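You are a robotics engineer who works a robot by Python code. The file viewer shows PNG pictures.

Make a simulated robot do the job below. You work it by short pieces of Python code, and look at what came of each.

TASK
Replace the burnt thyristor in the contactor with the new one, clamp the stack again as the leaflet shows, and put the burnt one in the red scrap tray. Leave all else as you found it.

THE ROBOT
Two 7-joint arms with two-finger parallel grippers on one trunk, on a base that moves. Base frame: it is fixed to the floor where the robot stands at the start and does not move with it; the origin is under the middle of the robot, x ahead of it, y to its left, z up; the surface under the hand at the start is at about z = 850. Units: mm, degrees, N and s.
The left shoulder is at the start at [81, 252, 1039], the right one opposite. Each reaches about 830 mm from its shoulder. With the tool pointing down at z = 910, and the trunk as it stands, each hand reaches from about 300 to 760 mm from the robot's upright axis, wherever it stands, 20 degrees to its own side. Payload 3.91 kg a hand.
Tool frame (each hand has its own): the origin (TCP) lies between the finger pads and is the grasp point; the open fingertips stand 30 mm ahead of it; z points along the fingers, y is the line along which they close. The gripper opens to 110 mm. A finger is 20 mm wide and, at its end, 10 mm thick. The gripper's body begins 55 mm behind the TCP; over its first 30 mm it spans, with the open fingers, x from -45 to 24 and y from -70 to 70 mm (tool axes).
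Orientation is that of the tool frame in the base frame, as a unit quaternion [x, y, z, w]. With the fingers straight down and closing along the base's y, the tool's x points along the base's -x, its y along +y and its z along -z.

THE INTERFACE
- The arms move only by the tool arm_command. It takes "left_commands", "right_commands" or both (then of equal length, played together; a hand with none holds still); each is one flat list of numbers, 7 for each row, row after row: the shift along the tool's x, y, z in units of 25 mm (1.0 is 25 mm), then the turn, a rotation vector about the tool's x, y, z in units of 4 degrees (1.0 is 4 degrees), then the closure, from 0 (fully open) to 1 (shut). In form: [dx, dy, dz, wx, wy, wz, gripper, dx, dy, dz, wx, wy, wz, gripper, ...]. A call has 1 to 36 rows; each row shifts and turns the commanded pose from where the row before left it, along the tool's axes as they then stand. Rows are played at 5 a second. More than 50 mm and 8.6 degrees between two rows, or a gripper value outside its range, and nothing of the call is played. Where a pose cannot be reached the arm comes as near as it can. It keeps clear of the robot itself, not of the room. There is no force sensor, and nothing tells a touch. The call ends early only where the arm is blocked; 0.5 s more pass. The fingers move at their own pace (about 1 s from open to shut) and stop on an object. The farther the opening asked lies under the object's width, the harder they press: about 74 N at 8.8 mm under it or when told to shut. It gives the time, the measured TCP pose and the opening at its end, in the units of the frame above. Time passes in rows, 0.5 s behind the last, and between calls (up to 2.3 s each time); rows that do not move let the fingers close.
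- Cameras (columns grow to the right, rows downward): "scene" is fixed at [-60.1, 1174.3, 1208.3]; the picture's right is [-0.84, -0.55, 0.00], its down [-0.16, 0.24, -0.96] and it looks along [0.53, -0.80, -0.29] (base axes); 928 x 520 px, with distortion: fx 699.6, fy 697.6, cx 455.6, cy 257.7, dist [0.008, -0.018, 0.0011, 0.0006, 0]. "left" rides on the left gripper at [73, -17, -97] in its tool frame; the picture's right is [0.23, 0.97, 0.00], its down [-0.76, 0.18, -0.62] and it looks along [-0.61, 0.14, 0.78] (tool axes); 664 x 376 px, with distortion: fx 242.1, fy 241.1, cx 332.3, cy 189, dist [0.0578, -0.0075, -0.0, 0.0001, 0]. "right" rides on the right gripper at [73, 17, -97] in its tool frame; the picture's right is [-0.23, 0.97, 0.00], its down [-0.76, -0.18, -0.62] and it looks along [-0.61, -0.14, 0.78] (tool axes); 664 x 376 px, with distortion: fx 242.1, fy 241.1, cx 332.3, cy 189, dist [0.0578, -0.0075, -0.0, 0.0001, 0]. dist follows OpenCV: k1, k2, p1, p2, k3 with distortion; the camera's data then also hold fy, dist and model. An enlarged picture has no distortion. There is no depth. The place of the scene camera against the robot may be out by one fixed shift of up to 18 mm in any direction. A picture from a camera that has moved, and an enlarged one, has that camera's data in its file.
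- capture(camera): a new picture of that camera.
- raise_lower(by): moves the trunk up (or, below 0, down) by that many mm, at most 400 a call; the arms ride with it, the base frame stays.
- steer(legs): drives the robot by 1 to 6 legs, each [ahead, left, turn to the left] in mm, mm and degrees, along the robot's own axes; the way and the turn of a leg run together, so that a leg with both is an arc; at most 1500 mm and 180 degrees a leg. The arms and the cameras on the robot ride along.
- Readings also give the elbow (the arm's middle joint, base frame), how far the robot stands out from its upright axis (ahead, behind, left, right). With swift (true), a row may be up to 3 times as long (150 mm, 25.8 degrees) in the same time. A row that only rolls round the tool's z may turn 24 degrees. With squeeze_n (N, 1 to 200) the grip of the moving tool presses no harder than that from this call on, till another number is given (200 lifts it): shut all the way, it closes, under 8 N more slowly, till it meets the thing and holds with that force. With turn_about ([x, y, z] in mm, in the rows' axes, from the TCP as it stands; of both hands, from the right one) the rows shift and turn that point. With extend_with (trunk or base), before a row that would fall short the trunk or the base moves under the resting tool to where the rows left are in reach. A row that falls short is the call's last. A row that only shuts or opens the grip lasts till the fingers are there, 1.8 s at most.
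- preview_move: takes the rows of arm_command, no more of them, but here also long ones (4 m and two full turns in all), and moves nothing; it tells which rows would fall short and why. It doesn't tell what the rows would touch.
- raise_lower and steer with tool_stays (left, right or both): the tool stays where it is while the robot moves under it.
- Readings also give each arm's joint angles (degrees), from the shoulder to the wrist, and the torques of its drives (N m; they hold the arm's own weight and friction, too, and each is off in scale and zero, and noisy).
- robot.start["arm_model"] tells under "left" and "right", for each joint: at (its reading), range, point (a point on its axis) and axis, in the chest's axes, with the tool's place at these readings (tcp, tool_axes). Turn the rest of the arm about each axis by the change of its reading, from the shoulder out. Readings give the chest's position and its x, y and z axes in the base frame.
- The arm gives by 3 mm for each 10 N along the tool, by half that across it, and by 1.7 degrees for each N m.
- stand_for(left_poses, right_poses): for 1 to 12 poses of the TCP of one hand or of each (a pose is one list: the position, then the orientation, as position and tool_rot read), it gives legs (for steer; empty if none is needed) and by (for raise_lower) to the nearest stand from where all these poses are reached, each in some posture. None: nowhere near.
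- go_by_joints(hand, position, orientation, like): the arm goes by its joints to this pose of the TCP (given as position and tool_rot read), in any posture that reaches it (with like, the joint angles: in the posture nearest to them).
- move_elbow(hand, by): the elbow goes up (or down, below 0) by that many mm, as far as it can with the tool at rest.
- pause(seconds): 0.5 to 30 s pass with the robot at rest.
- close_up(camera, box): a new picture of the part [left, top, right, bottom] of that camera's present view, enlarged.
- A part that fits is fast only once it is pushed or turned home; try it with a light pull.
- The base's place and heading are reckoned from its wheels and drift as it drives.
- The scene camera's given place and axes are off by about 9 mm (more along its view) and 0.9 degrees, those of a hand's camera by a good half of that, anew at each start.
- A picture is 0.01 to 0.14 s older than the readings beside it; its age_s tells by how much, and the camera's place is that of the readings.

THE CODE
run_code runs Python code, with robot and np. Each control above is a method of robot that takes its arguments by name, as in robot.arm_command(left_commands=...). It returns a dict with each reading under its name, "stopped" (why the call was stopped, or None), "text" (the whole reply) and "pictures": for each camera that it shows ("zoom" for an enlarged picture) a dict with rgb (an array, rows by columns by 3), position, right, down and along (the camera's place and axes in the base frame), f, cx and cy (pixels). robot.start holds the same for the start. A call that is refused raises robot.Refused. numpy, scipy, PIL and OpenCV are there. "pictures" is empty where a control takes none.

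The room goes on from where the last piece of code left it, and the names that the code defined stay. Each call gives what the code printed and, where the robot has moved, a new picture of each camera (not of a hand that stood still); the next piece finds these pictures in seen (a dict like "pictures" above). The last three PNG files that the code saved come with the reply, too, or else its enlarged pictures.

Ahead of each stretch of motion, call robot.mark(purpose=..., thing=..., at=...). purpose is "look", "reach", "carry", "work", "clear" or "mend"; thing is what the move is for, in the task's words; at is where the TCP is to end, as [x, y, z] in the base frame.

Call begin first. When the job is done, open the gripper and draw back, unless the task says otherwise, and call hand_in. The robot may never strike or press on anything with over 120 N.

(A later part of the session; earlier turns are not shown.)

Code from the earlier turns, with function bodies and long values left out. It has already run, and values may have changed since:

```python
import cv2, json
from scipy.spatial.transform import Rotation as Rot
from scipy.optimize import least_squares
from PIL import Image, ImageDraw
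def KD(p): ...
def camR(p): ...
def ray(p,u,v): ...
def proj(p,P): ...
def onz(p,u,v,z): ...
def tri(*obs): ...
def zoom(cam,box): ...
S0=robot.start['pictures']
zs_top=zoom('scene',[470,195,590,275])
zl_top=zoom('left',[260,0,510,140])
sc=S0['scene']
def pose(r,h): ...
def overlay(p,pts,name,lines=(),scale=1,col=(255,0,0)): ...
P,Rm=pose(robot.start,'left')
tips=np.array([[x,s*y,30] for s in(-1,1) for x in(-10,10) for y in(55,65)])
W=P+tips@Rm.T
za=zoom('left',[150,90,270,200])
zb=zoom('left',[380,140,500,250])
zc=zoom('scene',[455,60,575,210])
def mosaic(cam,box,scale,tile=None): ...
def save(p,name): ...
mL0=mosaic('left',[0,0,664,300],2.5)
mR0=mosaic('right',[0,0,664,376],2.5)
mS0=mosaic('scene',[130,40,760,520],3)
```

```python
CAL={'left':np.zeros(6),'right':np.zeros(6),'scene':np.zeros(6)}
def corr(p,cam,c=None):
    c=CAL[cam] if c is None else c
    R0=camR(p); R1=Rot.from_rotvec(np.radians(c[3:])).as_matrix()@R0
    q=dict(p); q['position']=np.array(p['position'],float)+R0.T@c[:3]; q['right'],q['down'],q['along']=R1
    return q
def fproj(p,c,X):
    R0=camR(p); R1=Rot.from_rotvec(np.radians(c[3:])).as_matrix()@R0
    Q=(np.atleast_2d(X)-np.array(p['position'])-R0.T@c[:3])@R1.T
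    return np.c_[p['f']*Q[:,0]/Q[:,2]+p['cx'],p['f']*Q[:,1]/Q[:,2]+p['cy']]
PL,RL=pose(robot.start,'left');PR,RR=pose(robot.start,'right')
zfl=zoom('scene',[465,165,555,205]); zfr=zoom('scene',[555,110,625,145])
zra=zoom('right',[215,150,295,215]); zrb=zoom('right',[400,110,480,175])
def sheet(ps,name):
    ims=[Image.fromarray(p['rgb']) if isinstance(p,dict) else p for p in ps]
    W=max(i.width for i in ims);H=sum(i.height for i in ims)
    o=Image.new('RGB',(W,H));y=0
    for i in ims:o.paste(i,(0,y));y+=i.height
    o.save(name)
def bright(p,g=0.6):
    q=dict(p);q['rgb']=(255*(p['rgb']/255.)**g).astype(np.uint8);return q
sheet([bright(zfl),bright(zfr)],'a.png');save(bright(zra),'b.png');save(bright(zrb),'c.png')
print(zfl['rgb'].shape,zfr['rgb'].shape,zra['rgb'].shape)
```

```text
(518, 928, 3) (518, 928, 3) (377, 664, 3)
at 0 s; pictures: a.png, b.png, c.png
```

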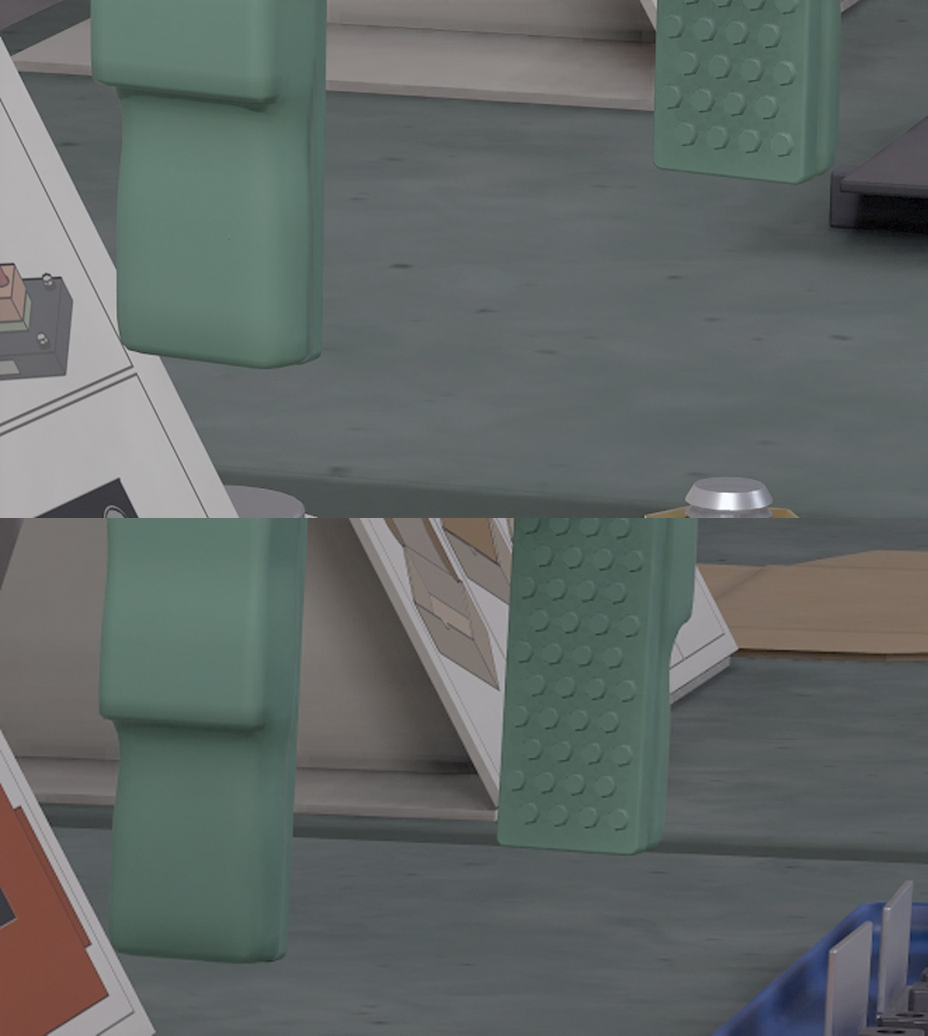

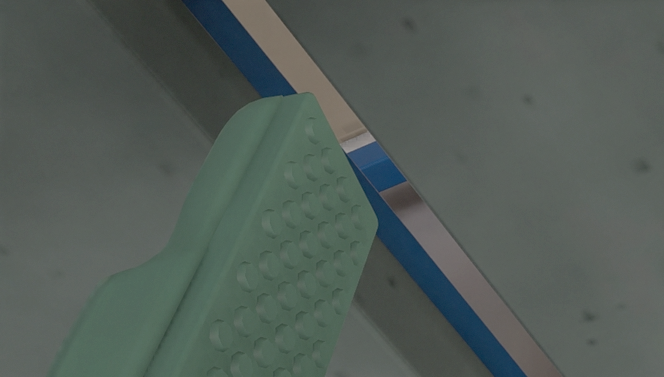

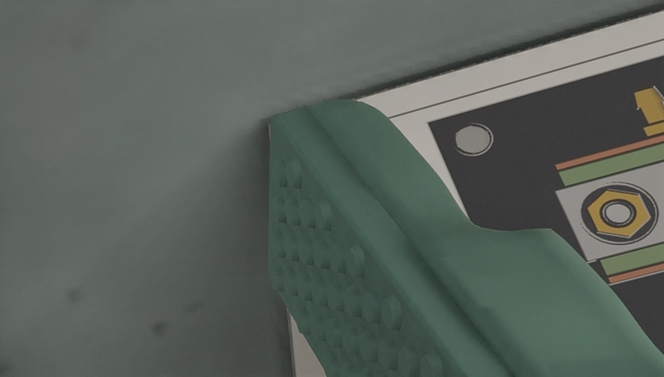

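```python
OBS=[] # (cam,pic,name,u,v,sigma_px)
def add(cam,p,d,s=1.5):
    for n,(u,v) in d.items(): OBS.append((cam,p,n,u,v,s))
add('scene',mS0,dict(rodL=(1148,567),rodR=(1221,504),barNL=(1178,624),barFL=(1094,616),barNR=(1266,536),grNL=(1198,668),grNR=(1280,574),cuNL=(1204,683),cuNR=(1287,593),
   rbolt=(526,1145),restFR=(639,1035),restFL=(328,1313),lf0=(711,853),lf1=(830,776),lf2=(983,685),bNR=(1332,807),bNL=(1232,973),faTL=(954,557),faBL=(1006,649),faBR=(1087,601),faTR=(1044,515),nutA=(996,594),nutB=(1049,567)))
add('left',mL0,dict(rodL=(1142,238),rodR=(733,231),barNL=(1197,160),barFL=(1153,273),barNR=(672,152),grNL=(1167,117),grNR=(691,109),cuNL=(1158,99),cuNR=(695,91),
   rbolt=(1286,397),restFR=(1132,403),restFL=(1413,408),lf0=(903,467),lf1=(775,453),faBR=(251,418),newtop=(18,512)))
add('right',mR0,dict(lf2=(1403,229),faBL=(1347,264),faTL=(1406,355),faBR=(1126,326),nutA=(1327,321),nutB=(1188,357),newtop=(867,522)))
FOBS=[] # (cam,pic,P,R,gap,(sx,sy),u,v,sigma)
for cam,p,P_,R_,g,L in [('scene',zfl,PL,RL,110,[(-1,-1,654,168),(1,-1,803,184),(1,1,321,359)]),('scene',zfr,PR,RR,110,[(-1,-1,497,328),(1,-1,639,337),(1,1,286,442)]),
   ('right',zra,PR,RR,110,[(1,-1,311,91),(-1,-1,379,225)]),('right',zrb,PR,RR,110,[(1,1,269,114),(-1,1,269,278)]),
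   ('left',za,PL,RL,110,[(1,-1,381,94),(-1,-1,384,204)]),('left',zb,PL,RL,110,[(1,1,283,67),(-1,1,235,156)])]:
    for sx,sy,u,v in L: FOBS.append((cam,p,P_,R_,g,(sx,sy),u,v,2.5))
PT={}
def BA(extra=None,verbose=True):
    names=[n for n in dict.fromkeys(o[2] for o in OBS) if sum(o[2]==n for o in OBS)>1]
    X0=[PT[n] if n in PT else tri(*[(corr(o[1],o[0]),o[3],o[4]) for o in OBS if o[2]==n])[0] for n in names]
    cams=['left','right','scene'];ix={n:i for i,n in enumerate(names)}
    def res(x,show=False):
        C={c:x[6*i:6*i+6] for i,c in enumerate(cams)};fp=x[18:21];X=x[21:].reshape(-1,3);r=[]
        for cam,p,n,u,v,s in OBS:
            if n in ix:
                e=fproj(p,C[cam],X[ix[n]])[0]-(u,v);r+=list(e/s)
                if show and np.abs(e/s).max()>1.5:print('  ',cam,n,e)
        for cam,p,P_,R_,g,(sx,sy),u,v,s in FOBS:
            e=fproj(p,C[cam],P_+R_@np.array([sx*(10+fp[0]),sy*(g/2+fp[1]),30+fp[2]]))[0]-(u,v);r+=list(e/s)
            if show and np.abs(e/s).max()>1.5:print('  ',cam,'finger',sx,sy,e)
        for c in cams:
            k=(3,0.35) if c!='scene' else (10,0.7)
            r+=list(C[c][:3]/k[0])+list(C[c][3:]/k[1])
        r+=list(fp/np.array([0.3,0.5,0.5]))
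        if extra: r+=extra({n:X[ix[n]] for n in names})
        return np.array(r)
    s=least_squares(res,np.r_[CAL['left'],CAL['right'],CAL['scene'],0,0,0,np.ravel(X0)],loss='soft_l1',f_scale=2)
    for i,c in enumerate(cams):CAL[c]=s.x[6*i:6*i+6]
    for n in names:PT[n]=s.x[21:].reshape(-1,3)[ix[n]]
    if verbose:
        res(s.x,True);print('cost',s.cost,'n',len(s.fun),'finger',s.x[18:21]);print(CAL)
    return s
def extra(X):
    r=[]
    for a,b in [('rodL','rodR'),('barNL','barFL'),('barNL','barNR'),('grNL','grNR'),('cuNL','cuNR'),('restFR','restFL'),('lf0','lf1'),('lf0','lf2')]:
        if a in X and b in X:r.append((X[a][2]-X[b][2])/0.2)
    return r
BA(extra)
for n in PT:print(n,PT[n])
print(np.linalg.norm(PT['rodL']-PT['rodR']))
```

```text
scene lf1 [-2.55  9.9 ]
   left lf1 [-4.21 -3.95]
cost 37.85279535382783 n 143 finger [-0.13  0.82 -0.07]
{'left': array([ 1.19, -0.94,  5.93, -0.03, -0.47,  0.05]), 'right': array([ -3.47,  -2.97, -11.03,  -0.21,  -0.19,   0.09]), 'scene': array([-10.2 ,  10.24,   8.62,   0.61,   0.28,  -0.25])}
rodL [ 293.66  555.01 1003.79]
rodR [ 315.3   457.23 1003.78]
barNL [275.92 566.47 988.83]
barFL [304.46 573.07 988.82]
barNR [304.7  438.98 988.79]
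grNL [269.74 562.25 973.53]
grNR [297.09 440.59 973.59]
cuNL [267.03 561.02 967.33]
cuNR [293.76 440.49 967.29]
rbolt [382.82 779.79 858.82]
restFR [409.83 699.73 852.87]
restFL [373.09 865.01 852.84]
lf0 [478.63 580.47 863.59]
lf1 [483.34 497.24 863.75]
lf2 [504.34 341.29 863.52]
faTL [538.83 315.6  918.31]
faBL [510.75 311.48 873.23]
faBR [522.02 209.78 872.28]
nutA [527.6  293.76 895.2 ]
nutB [533.48 231.79 894.75]
newtop [625.47  55.25 879.15]
100.14862784787123
at 0 s; pictures: none, as the robot has not moved
```

```python
cS=corr(mS0,'scene');cL=corr(mL0,'left');cR=corr(mR0,'right')
C0=(PT['rodL']+PT['rodR'])/2; U=(PT['rodL']-PT['rodR']);U[2]=0;U/=np.linalg.norm(U);N=np.array([U[1],-U[0],0])
print('C',C0,'ang',np.degrees(np.arctan2(N[1],N[0])))
def nu(P):return np.array([(P-C0)@N,(P-C0)@U,P[2]])
for n,(u,v,z) in dict(edge1=(1553,1420,850),edge2=(1700,620,850),restNR=(1361,1170,853),trayNL=(358,1068,878),trayNR=(572,910,878),trayFL=(70,1005,878),trayFR=(315,867,878),trayNLb=(358,1143,850),peg1=(1472,763,872),peg2=(1487,733,872),peg3=(1499,705,872),peg4=(1511,679,872),pegplate=(1513,823,850),baseFL=(959,993,850),baseNL=(1257,1044,850),ring=(1300,718,858),jaw=(1363,622,856),leafL=(705,888,850)).items():
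    P_=onz(cS,u,v,z);print(n,P_,nu(P_))
print('ring L',onz(cL,379,127,858),'jaw R',onz(cR,920,90,856))
def zat(p,u,v,XY):
    o,d=ray(p,u,v);t=((np.array(XY[:2])-o[:2])@d[:2])/(d[:2]@d[:2]);return (o+t*d)
for n,(u,v) in dict(cu3top=(1204,683),cu3bot=(1203,729),cu2top=(1202,789),cu2bot=(1201,833),cu1top=(1199,892),cu1bot=(1198,934)).items():print(n,zat(cS,u,v,PT['cuNL']))
print('leaf top L',zat(cS,360,207,onz(cS,500,752,852)), 'cuFL',nu(onz(cS,1069,671,967.3)),nu(PT['cuNL']),nu(PT['cuNR']),'grFL',nu(onz(cS,1078,653,973.5)),nu(PT['grNL']),nu(PT['grNR']),nu(PT['barNL']),nu(PT['barFL']),nu(PT['barNR']))
print(nu(PT['newtop']),nu(PT['restFR']),nu(PT['restFL']),nu(np.zeros(3)))
zp=zoom('left',[130,25,185,75]);save(bright(zp),'a.png')
zq=zoom('scene',[500,260,570,345]);save(bright(zq,0.5),'b.png')
```

```text
C [ 304.48  506.12 1003.78] ang 12.480072347599046
edge1 [ 79.45 723.18 850.  ] [-172.81  260.56  850.  ]
edge2 [245.09  -9.45 850.  ] [-169.41 -490.55  850.  ]
restNR [166.38 644.74 853.  ] [-104.88  165.19  853.  ]
trayNL [435.43 797.85 878.  ] [190.89 256.54 878.  ]
trayNR [462.58 675.78 878.  ] [191.02 131.49 878.  ]
trayFL [549.12 820.87 878.  ] [306.88 254.45 878.  ]
trayFR [573.13 700.32 878.  ] [304.27 131.56 878.  ]
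trayNLb [439.85 797.44 850.  ] [195.12 255.19 850.  ]
peg1 [249.25 339.44 872.  ] [ -89.95 -150.81  872.  ]
peg2 [257.72 298.68 872.  ] [ -90.49 -192.43  872.  ]
peg3 [267.05 258.08 872.  ] [ -90.15 -234.08  872.  ]
peg4 [276.03 217.23 872.  ] [ -90.21 -275.91  872.  ]
pegplate [227.51 343.77 850.  ] [-110.24 -141.88  850.  ]
baseFL [338.71 608.34 850.  ] [ 55.51  92.41 850.  ]
baseNL [231.12 584.59 850.  ] [-54.68  92.48 850.  ]
ring [354.88 288.89 858.  ] [   2.26 -222.98  858.  ]
jaw [397.68 115.98 856.  ] [   6.69 -401.06  856.  ]
leafL [477.33 586.92 850.  ] [186.22  41.54 850.  ]
ring L [355.36 297.52 858.  ] jaw R [393.74 117.9  856.  ]
cu3top [267.39 561.2  967.7 ]
cu3bot [267.31 561.16 950.88]
cu2top [267.1  561.05 928.59]
cu2bot [267.02 561.01 911.97]
cu1top [267.13 561.07 889.33]
cu1bot [267.07 561.04 872.95]
leaf top L [ 686.7   552.92 1107.71] cuFL [ 24.07  63.92 967.3 ] [-24.7   61.7  967.33] [-24.65 -61.76 967.29] grFL [ 21.59  61.53 973.5 ] [-21.79  62.31 973.53] [-21.38 -62.38 973.59] [-14.85  65.1  988.83] [ 14.44  65.38 988.82] [-14.3  -65.6  988.79]
[ 215.97 -509.58  879.15] [144.7  166.27 852.87] [144.54 335.59 852.84] [-406.66 -428.36    0.  ]
at 0 s; pictures: a.png, b.png
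```

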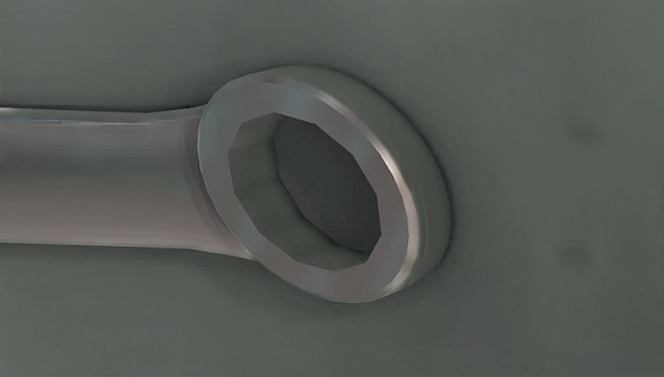

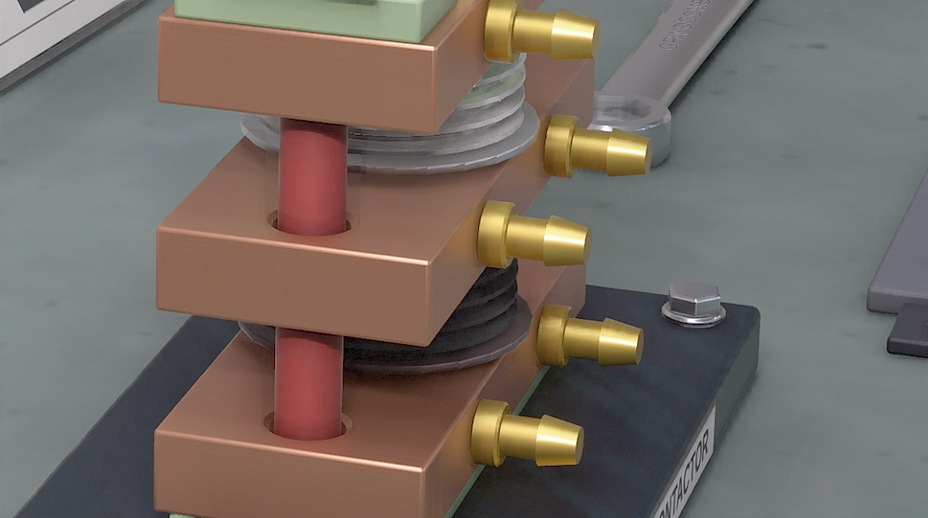

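```python
AM=robot.start['arm_model']
def fk(h,q,full=False):
    m=AM[h];T=np.eye(4);pts=[];axs=[]
    for i in range(7):
        a=np.array(m['axis'][i]);a=a/np.linalg.norm(a);p=np.array(m['point'][i])
        pts.append(T[:3,:3]@p+T[:3,3]);axs.append(T[:3,:3]@a)
        Ri=Rot.from_rotvec(a*np.radians(q[i]-m['at'][i])).as_matrix();Ti=np.eye(4);Ti[:3,:3]=Ri;Ti[:3,3]=p-Ri@p;T=T@Ti
    P=T[:3,:3]@np.array(m['tcp'])+T[:3,3];R=T[:3,:3]@np.array(m['tool_axes']).T
    return (P,R,np.array(pts),np.array(axs)) if full else (P,R)
def Rdown(yaw):
    # yaw=0: tool x=-X, y=+Y; yaw is about base +z
    return Rot.from_euler('z',yaw,degrees=True).as_matrix()@np.diag([-1.,1,-1])
def ik(h,P,R,cp,cR,q0=None):
    m=AM[h];rg=np.array(m['range']);mid=rg.mean(1);hw=(rg[:,1]-rg[:,0])/2
    Pc=cR.T@(P-cp);Rc=cR.T@R
    def f(q):
        p,r=fk(h,q);return np.r_[p-Pc,300*Rot.from_matrix(r.T@Rc).as_rotvec(),1.5*((q-mid)/hw)**5]
    s=least_squares(f,np.clip(m['at'] if q0 is None else q0,rg[:,0]+1,rg[:,1]-1),bounds=(rg[:,0],rg[:,1]),max_nfev=60)
    return s.x,np.linalg.norm(s.fun[:6]),np.min(np.minimum(s.x-rg[:,0],rg[:,1]-s.x)[:6])
cp0=np.array(robot.start['chest position']);cR0=np.array(robot.start['chest axes']).T
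def W(n,u,z): return np.array([C0[0],C0[1],0])+n*N+u*U+np.array([0,0,z])
A0=np.degrees(np.arctan2(N[1],N[0]))
targets={'left':dict(nutL=(0,50,1024),nutR=(0,-50,1024),high=(0,0,1060),low=(0,0,928),peg1=(-90,-153,895),peg4=(-90,-276,895),rest0=(-80,250,895),rest1=(120,250,895),tray=(240,190,900),trayhi=(240,190,940),span=(3,-300,882),new=(216,-510,890)),
 'right':dict(span=(3,-300,882),nutL=(0,-50,1024),nutR=(0,-150,1024),new=(216,-510,890),high=(0,0,1050),low=(0,0,928))}
def evalstand(n,u,hd):
    b=W(n,u,0);Rb=Rot.from_euler('z',hd,degrees=True).as_matrix();cp=b+Rb@(cp0-np.array([2.8,1.1,0]));cR=Rb@cR0
    print('stand',n,u,hd)
    for h in targets:
        s=''
        for k,t in targets[h].items():
            q,e,mg=ik(h,W(*t),Rdown(A0),cp,cR);s+=f' {k}:{mg:.0f}' + (f'(X{e:.0f})' if e>2 else '')
        print('  ',h,s)
evalstand(-407,-428,0);evalstand(-407,-228,12.5);evalstand(-407,-180,12.5);evalstand(-407,-300,12.5);evalstand(-407,-260,22)
qq=lambda R:list(Rot.from_matrix(R).as_quat())
print(robot.stand_for(left_poses=[list(W(*t))+qq(Rdown(A0)) for k,t in targets['left'].items()])['text'])
```

```text
stand -407 -428 0
   left  nutL:22 nutR:21 high:21 low:19 peg1:0(X49) peg4:0(X42) rest0:22 rest1:16 tray:9(X6) trayhi:9(X10) span:9 new:0(X106)
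   right  span:0 nutL:0(X207) nutR:0(X124) new:10 high:0(X250) low:0(X252)
stand -407 -228 12.5
   left  nutL:22 nutR:11 high:16 low:17 peg1:0(X23) peg4:0(X126) rest0:17 rest1:28 tray:8 trayhi:7 span:0(X146) new:0(X364)
   right  span:26 nutL:5 nutR:20 new:26 high:0(X23) low:0(X15)
stand -407 -180 12.5
   left  nutL:18 nutR:3 high:10 low:13 peg1:0(X63) peg4:0(X167) rest0:11 rest1:27 tray:6 trayhi:5 span:0(X186) new:0(X404)
   right  span:21 nutL:14 nutR:20 new:26 high:4 low:6
stand -407 -300 12.5
   left  nutL:26 nutR:20 high:21 low:18 peg1:2 peg4:0(X66) rest0:28 rest1:30 tray:8 trayhi:7 span:0(X85) new:0(X305)
   right  span:31 nutL:0(X39) nutR:11 new:27 high:0(X82) low:0(X76)
stand -407 -260 22
   left  nutL:15 nutR:3 high:9 low:12 peg1:0(X40) peg4:0(X144) rest0:27 rest1:16 tray:0(X34) trayhi:0(X38) span:0(X175) new:0(X408)
   right  span:20 nutL:12 nutR:20 new:25 high:0 low:3
legs: None
by: None
at 0 s; pictures: scene
```

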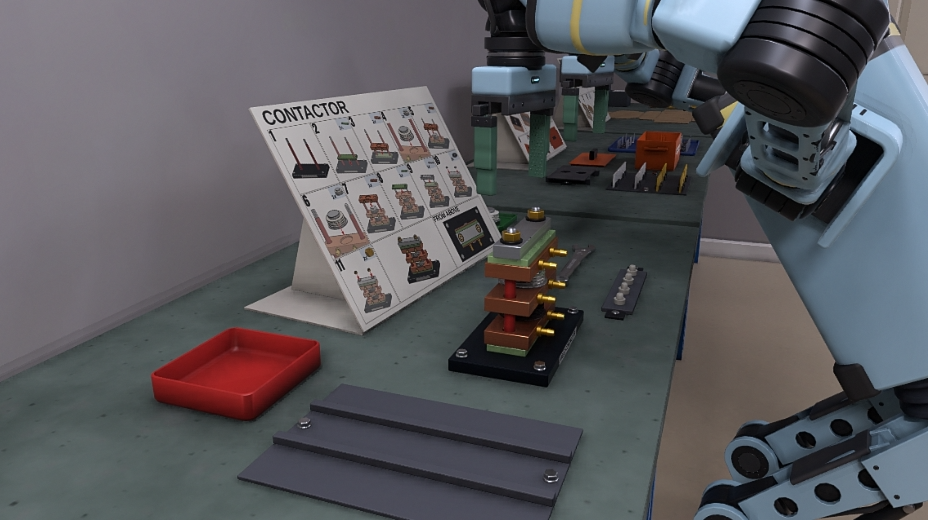

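```python
import time
def fkfast(h,q):
    m=AM[h];R=np.eye(3);t=np.zeros(3);pts=np.zeros((7,3));axs=np.zeros((7,3))
    for i in range(7):
        a=AX[h][i];p=PP[h][i];pts[i]=R@p+t;axs[i]=R@a
        th=np.radians(q[i]-m['at'][i]);K=KK[h][i];Ri=np.eye(3)+np.sin(th)*K+(1-np.cos(th))*K@K
        t=R@(p-Ri@p)+t;R=R@Ri
    return R@np.array(m['tcp'])+t,R@np.array(m['tool_axes']).T,pts,axs
AX={h:np.array([np.array(a)/np.linalg.norm(a) for a in AM[h]['axis']]) for h in AM};PP={h:np.array(AM[h]['point']) for h in AM}
KK={h:[np.array([[0,-a[2],a[1]],[a[2],0,-a[0]],[-a[1],a[0],0]]) for a in AX[h]] for h in AM}
def ik(h,P,R,cp,cR,q0):
    rg=np.array(AM[h]['range']);mid=rg.mean(1);hw=(rg[:,1]-rg[:,0])/2;Pc=cR.T@(P-cp);Rc=cR.T@R
    w=np.array([1,1,1,1,1,1,0.05])*1.5
    def f(q):
        p,r,_,_=fkfast(h,q);return np.r_[p-Pc,300*np.cross(Rc[:,2],r[:,2]),w*((q-mid)/hw)**5]
    def J(q):
        p,r,pts,axs=fkfast(h,q);k=np.pi/180
        return np.vstack([k*np.cross(axs,p-pts).T,300*k*np.cross(Rc[:,2],np.cross(axs,r[:,2])).T,np.diag(w*5*((q-mid)/hw)**4/hw)])
    s=least_squares(f,np.clip(q0,rg[:,0]+1,rg[:,1]-1),J,bounds=(rg[:,0],rg[:,1]),max_nfev=80)
    return s.x,np.linalg.norm(s.fun[:6]),np.min(np.minimum(s.x-rg[:,0],rg[:,1]-s.x)[:6])
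seeds={'left':[AM['left']['at'],[135,10,-65,85,100,-110,0],[135,10,65,85,-100,-110,0],[100,50,-30,110,110,-100,0],[100,50,30,110,-110,100,0]],'right':[AM['right']['at'],[59,116,-5,113,121,-99,0]]}
def evalstand(n,u,hd,dz=0,show=False):
    b=W(n,u,dz);Rb=Rot.from_euler('z',hd,degrees=True).as_matrix();cp=b+Rb@(cp0-np.array([2.8,1.1,0]));cR=Rb@cR0
    print('stand',n,u,hd,dz)
    for h in targets:
        s=''
        for k,t in targets[h].items():
            sols=[ik(h,W(*t),Rdown(A0),cp,cR,q0) for q0 in seeds[h]]
            q,e,mg=max(sols,key=lambda x:x[2]-10*max(0,x[1]-2));s+=f' {k}:{mg:.0f}' + (f'(X{e:.0f})' if e>2 else '')
            if show:print('     ',h,k,q.round(0),round(e),(cp+cR@fkfast(h,q)[2][3]).round(0))
        print('  ',h,s)
t=time.time();evalstand(-407,-428,0,show=True);evalstand(-407,-228,12.5,show=True);print(time.time()-t)
```

```text
stand -407 -428 0 0
      left nutL [  72.  125.  -32.  111.  120.  -91. -101.] 0 [ -13.  531. 1196.]
      left nutR [  63.  123.  -16.  123.  123.  -89. -101.] 0 [  17.  536. 1203.]
      left high [ 66. 126. -19. 113. 125. -94. 104.] 0 [  -1.  525. 1213.]
      left low [  73.  119.  -41.  125.  109.  -80. -100.] 0 [   3.  552. 1163.]
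      left peg1 [  44.  123.  -12.  144.  116.  -66. -113.] 49 [  75.  533. 1218.]
      left peg4 [ -3. 134.  45. 144. 115. -64. 172.] 41 [ 241.  475. 1225.]
      left rest0 [ 137.   35.   86.   91. -101.  -86.  -21.] 0 [ 325.  465. 1102.]
      left rest1 [ 135.   36.   93.   52. -104.  -88.  -22.] 0 [ 324.  471. 1088.]
      left tray [ -42.  128.   29.   11.  -40.   90. -167.] 6 [ 293.  504. 1066.]
      left trayhi [ 131.   53.  -48.   11. -137.  101. -164.] 10 [ 292.  503. 1085.]
      left span [ 134.   56.  -95.  135.   97.  -89. -102.] 0 [ 285.  510. 1076.]
      left new [ 133.    9. -100.   60.  -77.   87.   94.] 0 [ 407.  272. 1089.]
   left  nutL:22 nutR:21 high:21 low:19 peg1:0(X49) peg4:0(X41) rest0:29 rest1:27 tray:9(X6) trayhi:9(X10) span:9 new:28
      right span [ 130.  -23.  -90.   72.   97.  -89. -162.] 1 [ 370.  -95. 1072.]
      right nutL [ 158.  -23.  -90.   73.  122.  -65. -171.] 206 [ 321.  -95. 1204.]
      right nutR [ 157.  -23.  -90.   70.  122.  -75. -169.] 124 [ 323.  -95. 1201.]
      right new [129. -13. -95.  33.  98. -91. 101.] 0 [ 393. -147. 1068.]
      right high [162. -23. -90.  73. 126. -60. 114.] 247 [ 307.  -95. 1223.]
      right low [138. -23. -90.  78. 101. -61. 147.] 250 [ 363.  -95. 1111.]
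   right  span:0 nutL:0(X206) nutR:0(X124) new:10 high:0(X247) low:0(X250)
stand -407 -228 12.5 0
      left nutL [  2. 125.  53. 120. 123. -88. -48.] 0 [  45.  737. 1208.]
      left nutR [149.  45. -87. 118. -64.  99.   8.] 0 [ 157.  715. 1152.]
      left high [ -5. 131.  67. 116. 126. -92.  -4.] 0 [  82.  718. 1219.]
      left low [-21. 127.  64. 127. 109. -81. -66.] 0 [ 108.  741. 1157.]
      left peg1 [ 136.   27.  -92.  135.  101.  -85. -102.] 0 [ 245.  645. 1106.]
      left peg4 [136.   5. -91. 117. 101. -84. -34.] 0 [ 297.  524. 1111.]
      left rest0 [ 63. 115. -35. 127. 105. -75. -99.] 0 [-127.  751. 1158.]
      left rest1 [-17. 119.  41.  87. 109. -79.  11.] 0 [  63.  766. 1134.]
      left tray [ 134.   42. -101.   55.  -81.   91.  -53.] 0 [ 191.  711. 1081.]
      left trayhi [ 139.   41. -103.   52.  -79.   94.  -39.] 0 [ 193.  705. 1102.]
      left span [134.   3. -95.  98. 100. -84.   9.] 0 [ 302.  513. 1098.]
      left new [128. -23. -90.  39. -88.  79. 172.] 121 [ 299.  367. 1059.]
   left  nutL:22 nutR:16 high:16 low:17 peg1:9 peg4:27 rest0:17 rest1:28 tray:24 trayhi:21 span:26 new:0(X121)
      right span [135.  27. -96. 118.  98. -85. -30.] 0 [ 411.  -91. 1096.]
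      right nutL [ 149.  -18.  -87.   66.  114.  -95. -133.] 0 [ 329.  152. 1173.]
      right nutR [148.   1. -86.  89. 114. -95.  90.] 0 [ 377.   56. 1176.]
      right new [ 133.   38. -100.   74.   98.  -89.   69.] 0 [ 397. -152. 1082.]
      right high [155. -23. -90.  57. 121. -93. 114.] 23 [ 298.  173. 1193.]
      right low [137. -23. -90.  65. 103. -89.  54.] 15 [ 332.  181. 1108.]
   right  span:26 nutL:5 nutR:20 new:26 high:0(X23) low:0(X15)
12.25358533859253
at 0 s; pictures: none, as the robot has not moved
```

```python
seeds={'left':[[-20,125,60,110,110,-85,0]],'right':[[135,20,-90,100,105,-90,0]]}
targets={'left':dict(bar=(0,0,1008),high=(0,0,1055),low=(0,0,928),rest0=(-80,250,890),rest0h=(-80,250,1000),rest1=(120,250,890),tray=(240,190,895),trayhi=(240,190,940),park=(60,250,1050)),
 'right':dict(span=(3,-310,882),nutL=(0,50,1024),nutLh=(0,50,1050),nutR=(0,-50,1024),spA=(-90,0,1024),spB=(-90,-100,1024),peg1=(-90,-153,890),peg4=(-90,-276,890),new=(216,-510,890),newh=(216,-510,950),high=(0,0,1050),low=(0,0,928))}
for st in [(-407,-150,12.5),(-407,-100,12.5),(-430,-100,12.5),(-430,-150,12.5),(-407,-100,0),(-430,-60,0),(-430,-60,12.5)]: evalstand(*st)
```

```text
stand -407 -150 12.5 0
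   left  bar:7 high:6 low:8 rest0:8 rest0h:14 rest1:25 tray:5 trayhi:4 park:22
   right  span:18 nutL:1 nutLh:0 nutR:20 spA:11 spB:21 peg1:19 peg4:4 new:25 newh:20 high:10 low:12
stand -407 -100 12.5 0
   left  bar:0(X5) high:0(X10) low:0 rest0:3 rest0h:10 rest1:22 tray:1 trayhi:0 park:21
   right  span:16 nutL:11 nutLh:10 nutR:20 spA:19 spB:21 peg1:12 peg4:0 new:25 newh:20 high:18 low:20
stand -430 -100 12.5 0
   left  bar:0(X10) high:0(X16) low:0(X4) rest0:7 rest0h:14 rest1:19 tray:0(X10) trayhi:0(X15) park:19
   right  span:21 nutL:10 nutLh:9 nutR:20 spA:20 spB:20 peg1:15 peg4:4 new:25 newh:20 high:18 low:20
stand -430 -150 12.5 0
   left  bar:6 high:4 low:7 rest0:12 rest0h:18 rest1:22 tray:0 trayhi:0(X2) park:21
   right  span:23 nutL:0(X3) nutLh:0(X6) nutR:19 spA:11 spB:21 peg1:22 peg4:8 new:25 newh:21 high:9 low:11
stand -407 -100 0 0
   left  bar:14 high:13 low:12 rest0:0(X17) rest0h:4 rest1:34 tray:21 trayhi:20 park:25
   right  span:29 nutL:0(X20) nutLh:0(X22) nutR:14 spA:7 spB:21 peg1:23 peg4:11 new:25 newh:20 high:4 low:5
stand -430 -60 0 0
   left  bar:7 high:6 low:8 rest0:0(X15) rest0h:5 rest1:32 tray:15 trayhi:14 park:25
   right  span:29 nutL:1 nutLh:0 nutR:19 spA:14 spB:21 peg1:22 peg4:14 new:9(X9) newh:9(X15) high:10 low:11
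stand -430 -60 12.5 0
   left  bar:0(X42) high:0(X47) low:0(X38) rest0:5 rest0h:12 rest1:16 tray:0(X25) trayhi:0(X29) park:17
   right  span:21 nutL:17 nutLh:17 nutR:20 spA:21 spB:20 peg1:11 peg4:2 new:24 newh:19 high:18 low:27
at 0 s; pictures: none, as the robot has not moved
```

```python
seeds={'left':[[135,30,-90,100,105,-90,0]],'right':[[135,20,-90,100,105,-90,0]]}
targets['left'].update(nutL=(0,50,1030),nutR=(0,-50,1030),peg1=(-90,-153,890),peg4=(-90,-276,890))
for st in [(-407,-150,12.5),(-430,-150,12.5),(-430,-120,12.5),(-430,-150,20),(-430,-100,5)]: evalstand(*st)
evalstand(-425,-135,12.5,show=True)
```

```text
stand -407 -150 12.5 0
   left  bar:18 high:14 low:20 rest0:8 rest0h:1 rest1:23 tray:25 trayhi:22 park:4 nutL:14 nutR:18 peg1:19 peg4:14
   right  span:18 nutL:1 nutLh:0 nutR:20 spA:11 spB:21 peg1:19 peg4:4 new:25 newh:20 high:10 low:12
stand -430 -150 12.5 0
   left  bar:18 high:14 low:25 rest0:12 rest0h:2 rest1:24 tray:25 trayhi:21 park:5 nutL:14 nutR:18 peg1:23 peg4:15
   right  span:23 nutL:0(X3) nutLh:0(X6) nutR:19 spA:11 spB:21 peg1:22 peg4:8 new:25 newh:21 high:9 low:11
stand -430 -120 12.5 0
   left  bar:19 high:15 low:26 rest0:9 rest0h:4 rest1:24 tray:25 trayhi:22 park:7 nutL:15 nutR:18 peg1:28 peg4:10
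   right  span:22 nutL:6 nutLh:5 nutR:20 spA:16 spB:21 peg1:18 peg4:5 new:25 newh:20 high:15 low:17
stand -430 -150 20 0
   left  bar:20 high:16 low:26 rest0:17 rest0h:8 rest1:26 tray:23 trayhi:19 park:10 nutL:17 nutR:19 peg1:28 peg4:7
   right  span:16 nutL:10 nutLh:10 nutR:20 spA:19 spB:20 peg1:16 peg4:1 new:24 newh:19 high:17 low:21
stand -430 -100 5 0
   left  bar:18 high:14 low:21 rest0:2 rest0h:10 rest1:22 tray:25 trayhi:21 park:2 nutL:14 nutR:17 peg1:24 peg4:15
   right  span:29 nutL:0 nutLh:0(X5) nutR:19 spA:12 spB:21 peg1:22 peg4:11 new:24 newh:19 high:9 low:11
stand -425 -135 12.5 0
      left bar [147.  37. -89. 114. 113. -96. -98.] 0 [ 156.  773. 1152.]
      left high [ 151.   36.  -86.  109.  118. -101. -102.] 0 [ 151.  764. 1174.]
      left low [139.  38. -93. 119. 104. -90. -94.] 0 [ 164.  781. 1113.]
      left rest0 [112.  89. -69. 135.  96. -96. -97.] 0 [ -99.  876. 1042.]
      left rest0h [ 142.   84.  -78.  128.  111. -112. -116.] 0 [ -71.  877. 1066.]
      left rest1 [134.  60. -98.  92.  95. -91.  86.] 0 [  68.  851. 1071.]
      left tray [ 133.   33. -100.   56.   99.  -90.   59.] 0 [ 190.  762. 1080.]
      left trayhi [ 138.   32. -102.   53.  102.  -93.   70.] 0 [ 190.  755. 1105.]
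      left park [ 155.   62.  -96.   96.  107. -109. -117.] 0 [  34.  851. 1130.]
      left nutL [ 150.   45.  -88.  114.  116. -100. -104.] 0 [ 120.  801. 1153.]
      left nutR [148.  28. -87. 108. 116. -97. -95.] 0 [ 183.  732. 1170.]
      left peg1 [136.  10. -93. 120. 100. -84. -84.] 0 [ 251.  645. 1108.]
      left peg4 [135. -10. -92.  97. 101. -85.   6.] 0 [ 268.  525. 1102.]
   left  bar:19 high:14 low:25 rest0:9 rest0h:3 rest1:24 tray:25 trayhi:22 park:6 nutL:15 nutR:18 peg1:24 peg4:13
      right span [135.  45. -96. 123.  97. -87. -25.] 0 [ 342. -102. 1084.]
      right nutL [149. -20. -88.  59. 114. -96. 102.] 0 [ 285.  250. 1169.]
      right nutLh [152. -21. -87.  55. 116. -99. 101.] 0 [ 275.  252. 1181.]
      right nutR [148.  -1. -87.  84. 114. -95.  92.] 0 [ 337.  152. 1175.]
      right spA [149.  -9. -82.  89. 115. -94.  96.] 0 [ 315.  196. 1181.]
      right spB [147.   8. -80. 108. 116. -94.  79.] 0 [ 349.  103. 1178.]
      right peg1 [136.  16. -93. 125. 100. -84. -17.] 0 [ 376.   57. 1107.]
      right peg4 [136.  41. -93. 138. 100. -86.  -9.] 0 [ 350.  -82. 1095.]
      right new [ 133.   42. -100.   63.   98.  -90.  -76.] 0 [ 351.  -86. 1077.]
      right newh [ 140.   40. -102.   60.  102.  -95.  -81.] 0 [ 349.  -78. 1109.]
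      right high [151. -11. -86.  70. 115. -98.  98.] 0 [ 308.  202. 1187.]
      right low [138.  -9. -92.  81. 105. -88.  96.] 0 [ 338.  199. 1120.]
   right  span:21 nutL:3 nutLh:2 nutR:20 spA:14 spB:21 peg1:19 peg4:6 new:25 newh:20 high:12 low:14
at 0 s; pictures: none, as the robot has not moved
```

```python
seeds={'left':[[135,30,-90,100,105,-90,0]],'right':[[135,20,-90,100,105,-90,0]]}
evalstand(-435,-85,12.5)
b=W(-435,-85,0);d=b[:2]-np.array([2.8,1.1]);turn=A0-0.3
a=np.radians(0.3+turn/2);leg=np.array([[np.cos(a),np.sin(a)],[-np.sin(a),np.cos(a)]])@d/np.sinc(np.radians(turn/2)/np.pi)
print(b,leg,turn)
robot.mark(purpose='reach',thing='contactor',at=[float(x) for x in W(-9,-26,1062)])
r=robot.steer(legs=[[float(leg[0]),float(leg[1]),float(turn)]])
print(r['text'])
```

```text
stand -435 -85 12.5 0
   left  bar:20 high:16 low:27 rest0:7 rest0h:7 rest1:25 tray:25 trayhi:22 park:8 nutL:17 nutR:19 peg1:25 peg4:4
   right  span:22 nutL:13 nutLh:12 nutR:20 spA:21 spB:20 peg1:15 peg4:4 new:24 newh:20 high:18 low:23
[-101.87  329.12    0.  ] [-67.64 338.27] 12.180072347599046
time_s: 3.7
left_position: [122.8, 869.7, 1062.2]
left_tool_rot: [-0.106, 0.994, 0.0, -0.001]
left_finger_gap: 109.8
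left_joint angles: [59.3, 116.6, -5.0, 113.7, 121.5, -99.7, 19.2]
left_joint torques: [3.4, 12.3, 6.26, -4.18, -0.05, 0.07, -0.01]
left_elbow: [-179.8, 880.0, 1184.7]
right_position: [300.6, 482.4, 1059.9]
right_tool_rot: [-0.105, 0.994, -0.001, 0.0]
right_finger_gap: 110.1
right_joint angles: [134.9, -1.4, -65.1, 85.0, 100.1, -115.2, 91.2]
right_joint torques: [13.59, 1.06, 9.76, -2.85, -0.04, 0.03, -0.06]
right_elbow: [334.6, 205.8, 1114.5]
trunk travel left (down, up): [-300.0, 214.0]
robot x, y, heading: [-105.9, 330.1, 12.2]
stands out: [487.0, 316.0, 626.0, 316.0]
chest position: [-42.8, 346.8, 1049.8]
chest axes: [[0.814, 0.1757, -0.5536], [-0.2107, 0.9776, 0.0005], [0.5412, 0.1162, 0.8328]]
at 4 s; pictures: scene, right, left
```

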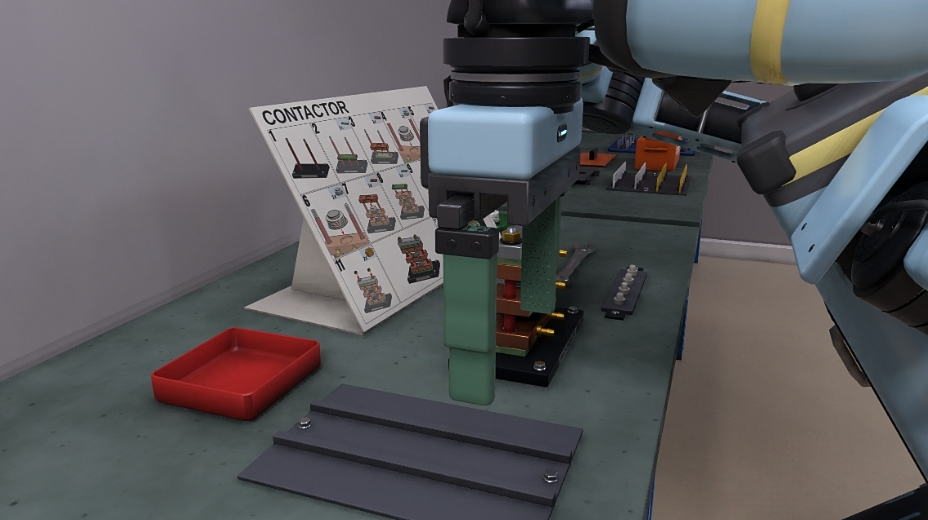

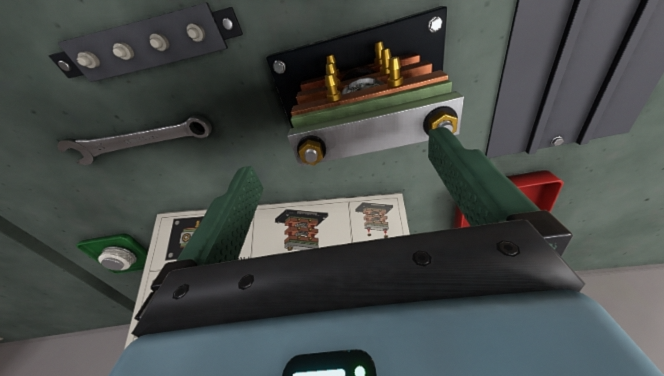

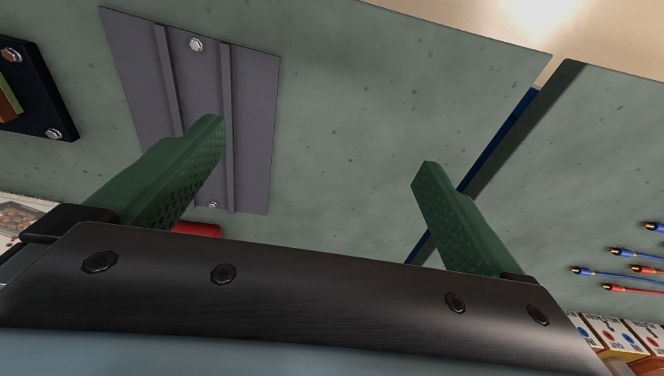

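```python
last=r;st1=r
mR1=mosaic('right',[0,0,664,300],3); mL1=mosaic('left',[0,0,400,260],2.5)
zs1=zoom('scene',[400,100,620,420])
save(bright(mR1,0.75),'a.png');save(bright(mL1,0.8),'b.png');save(bright(zs1,0.8),'c.png')
print(mR1['rgb'].shape,mL1['rgb'].shape,zs1['rgb'].shape, zs1['position'],zs1['right'])
```

```text
(882, 1907, 3) (637, 976, 3) (518, 928, 3) [ -60.1 1174.3 1208.3] [-0.84 -0.55  0.  ]
at 4 s; pictures: a.png, b.png, c.png
```

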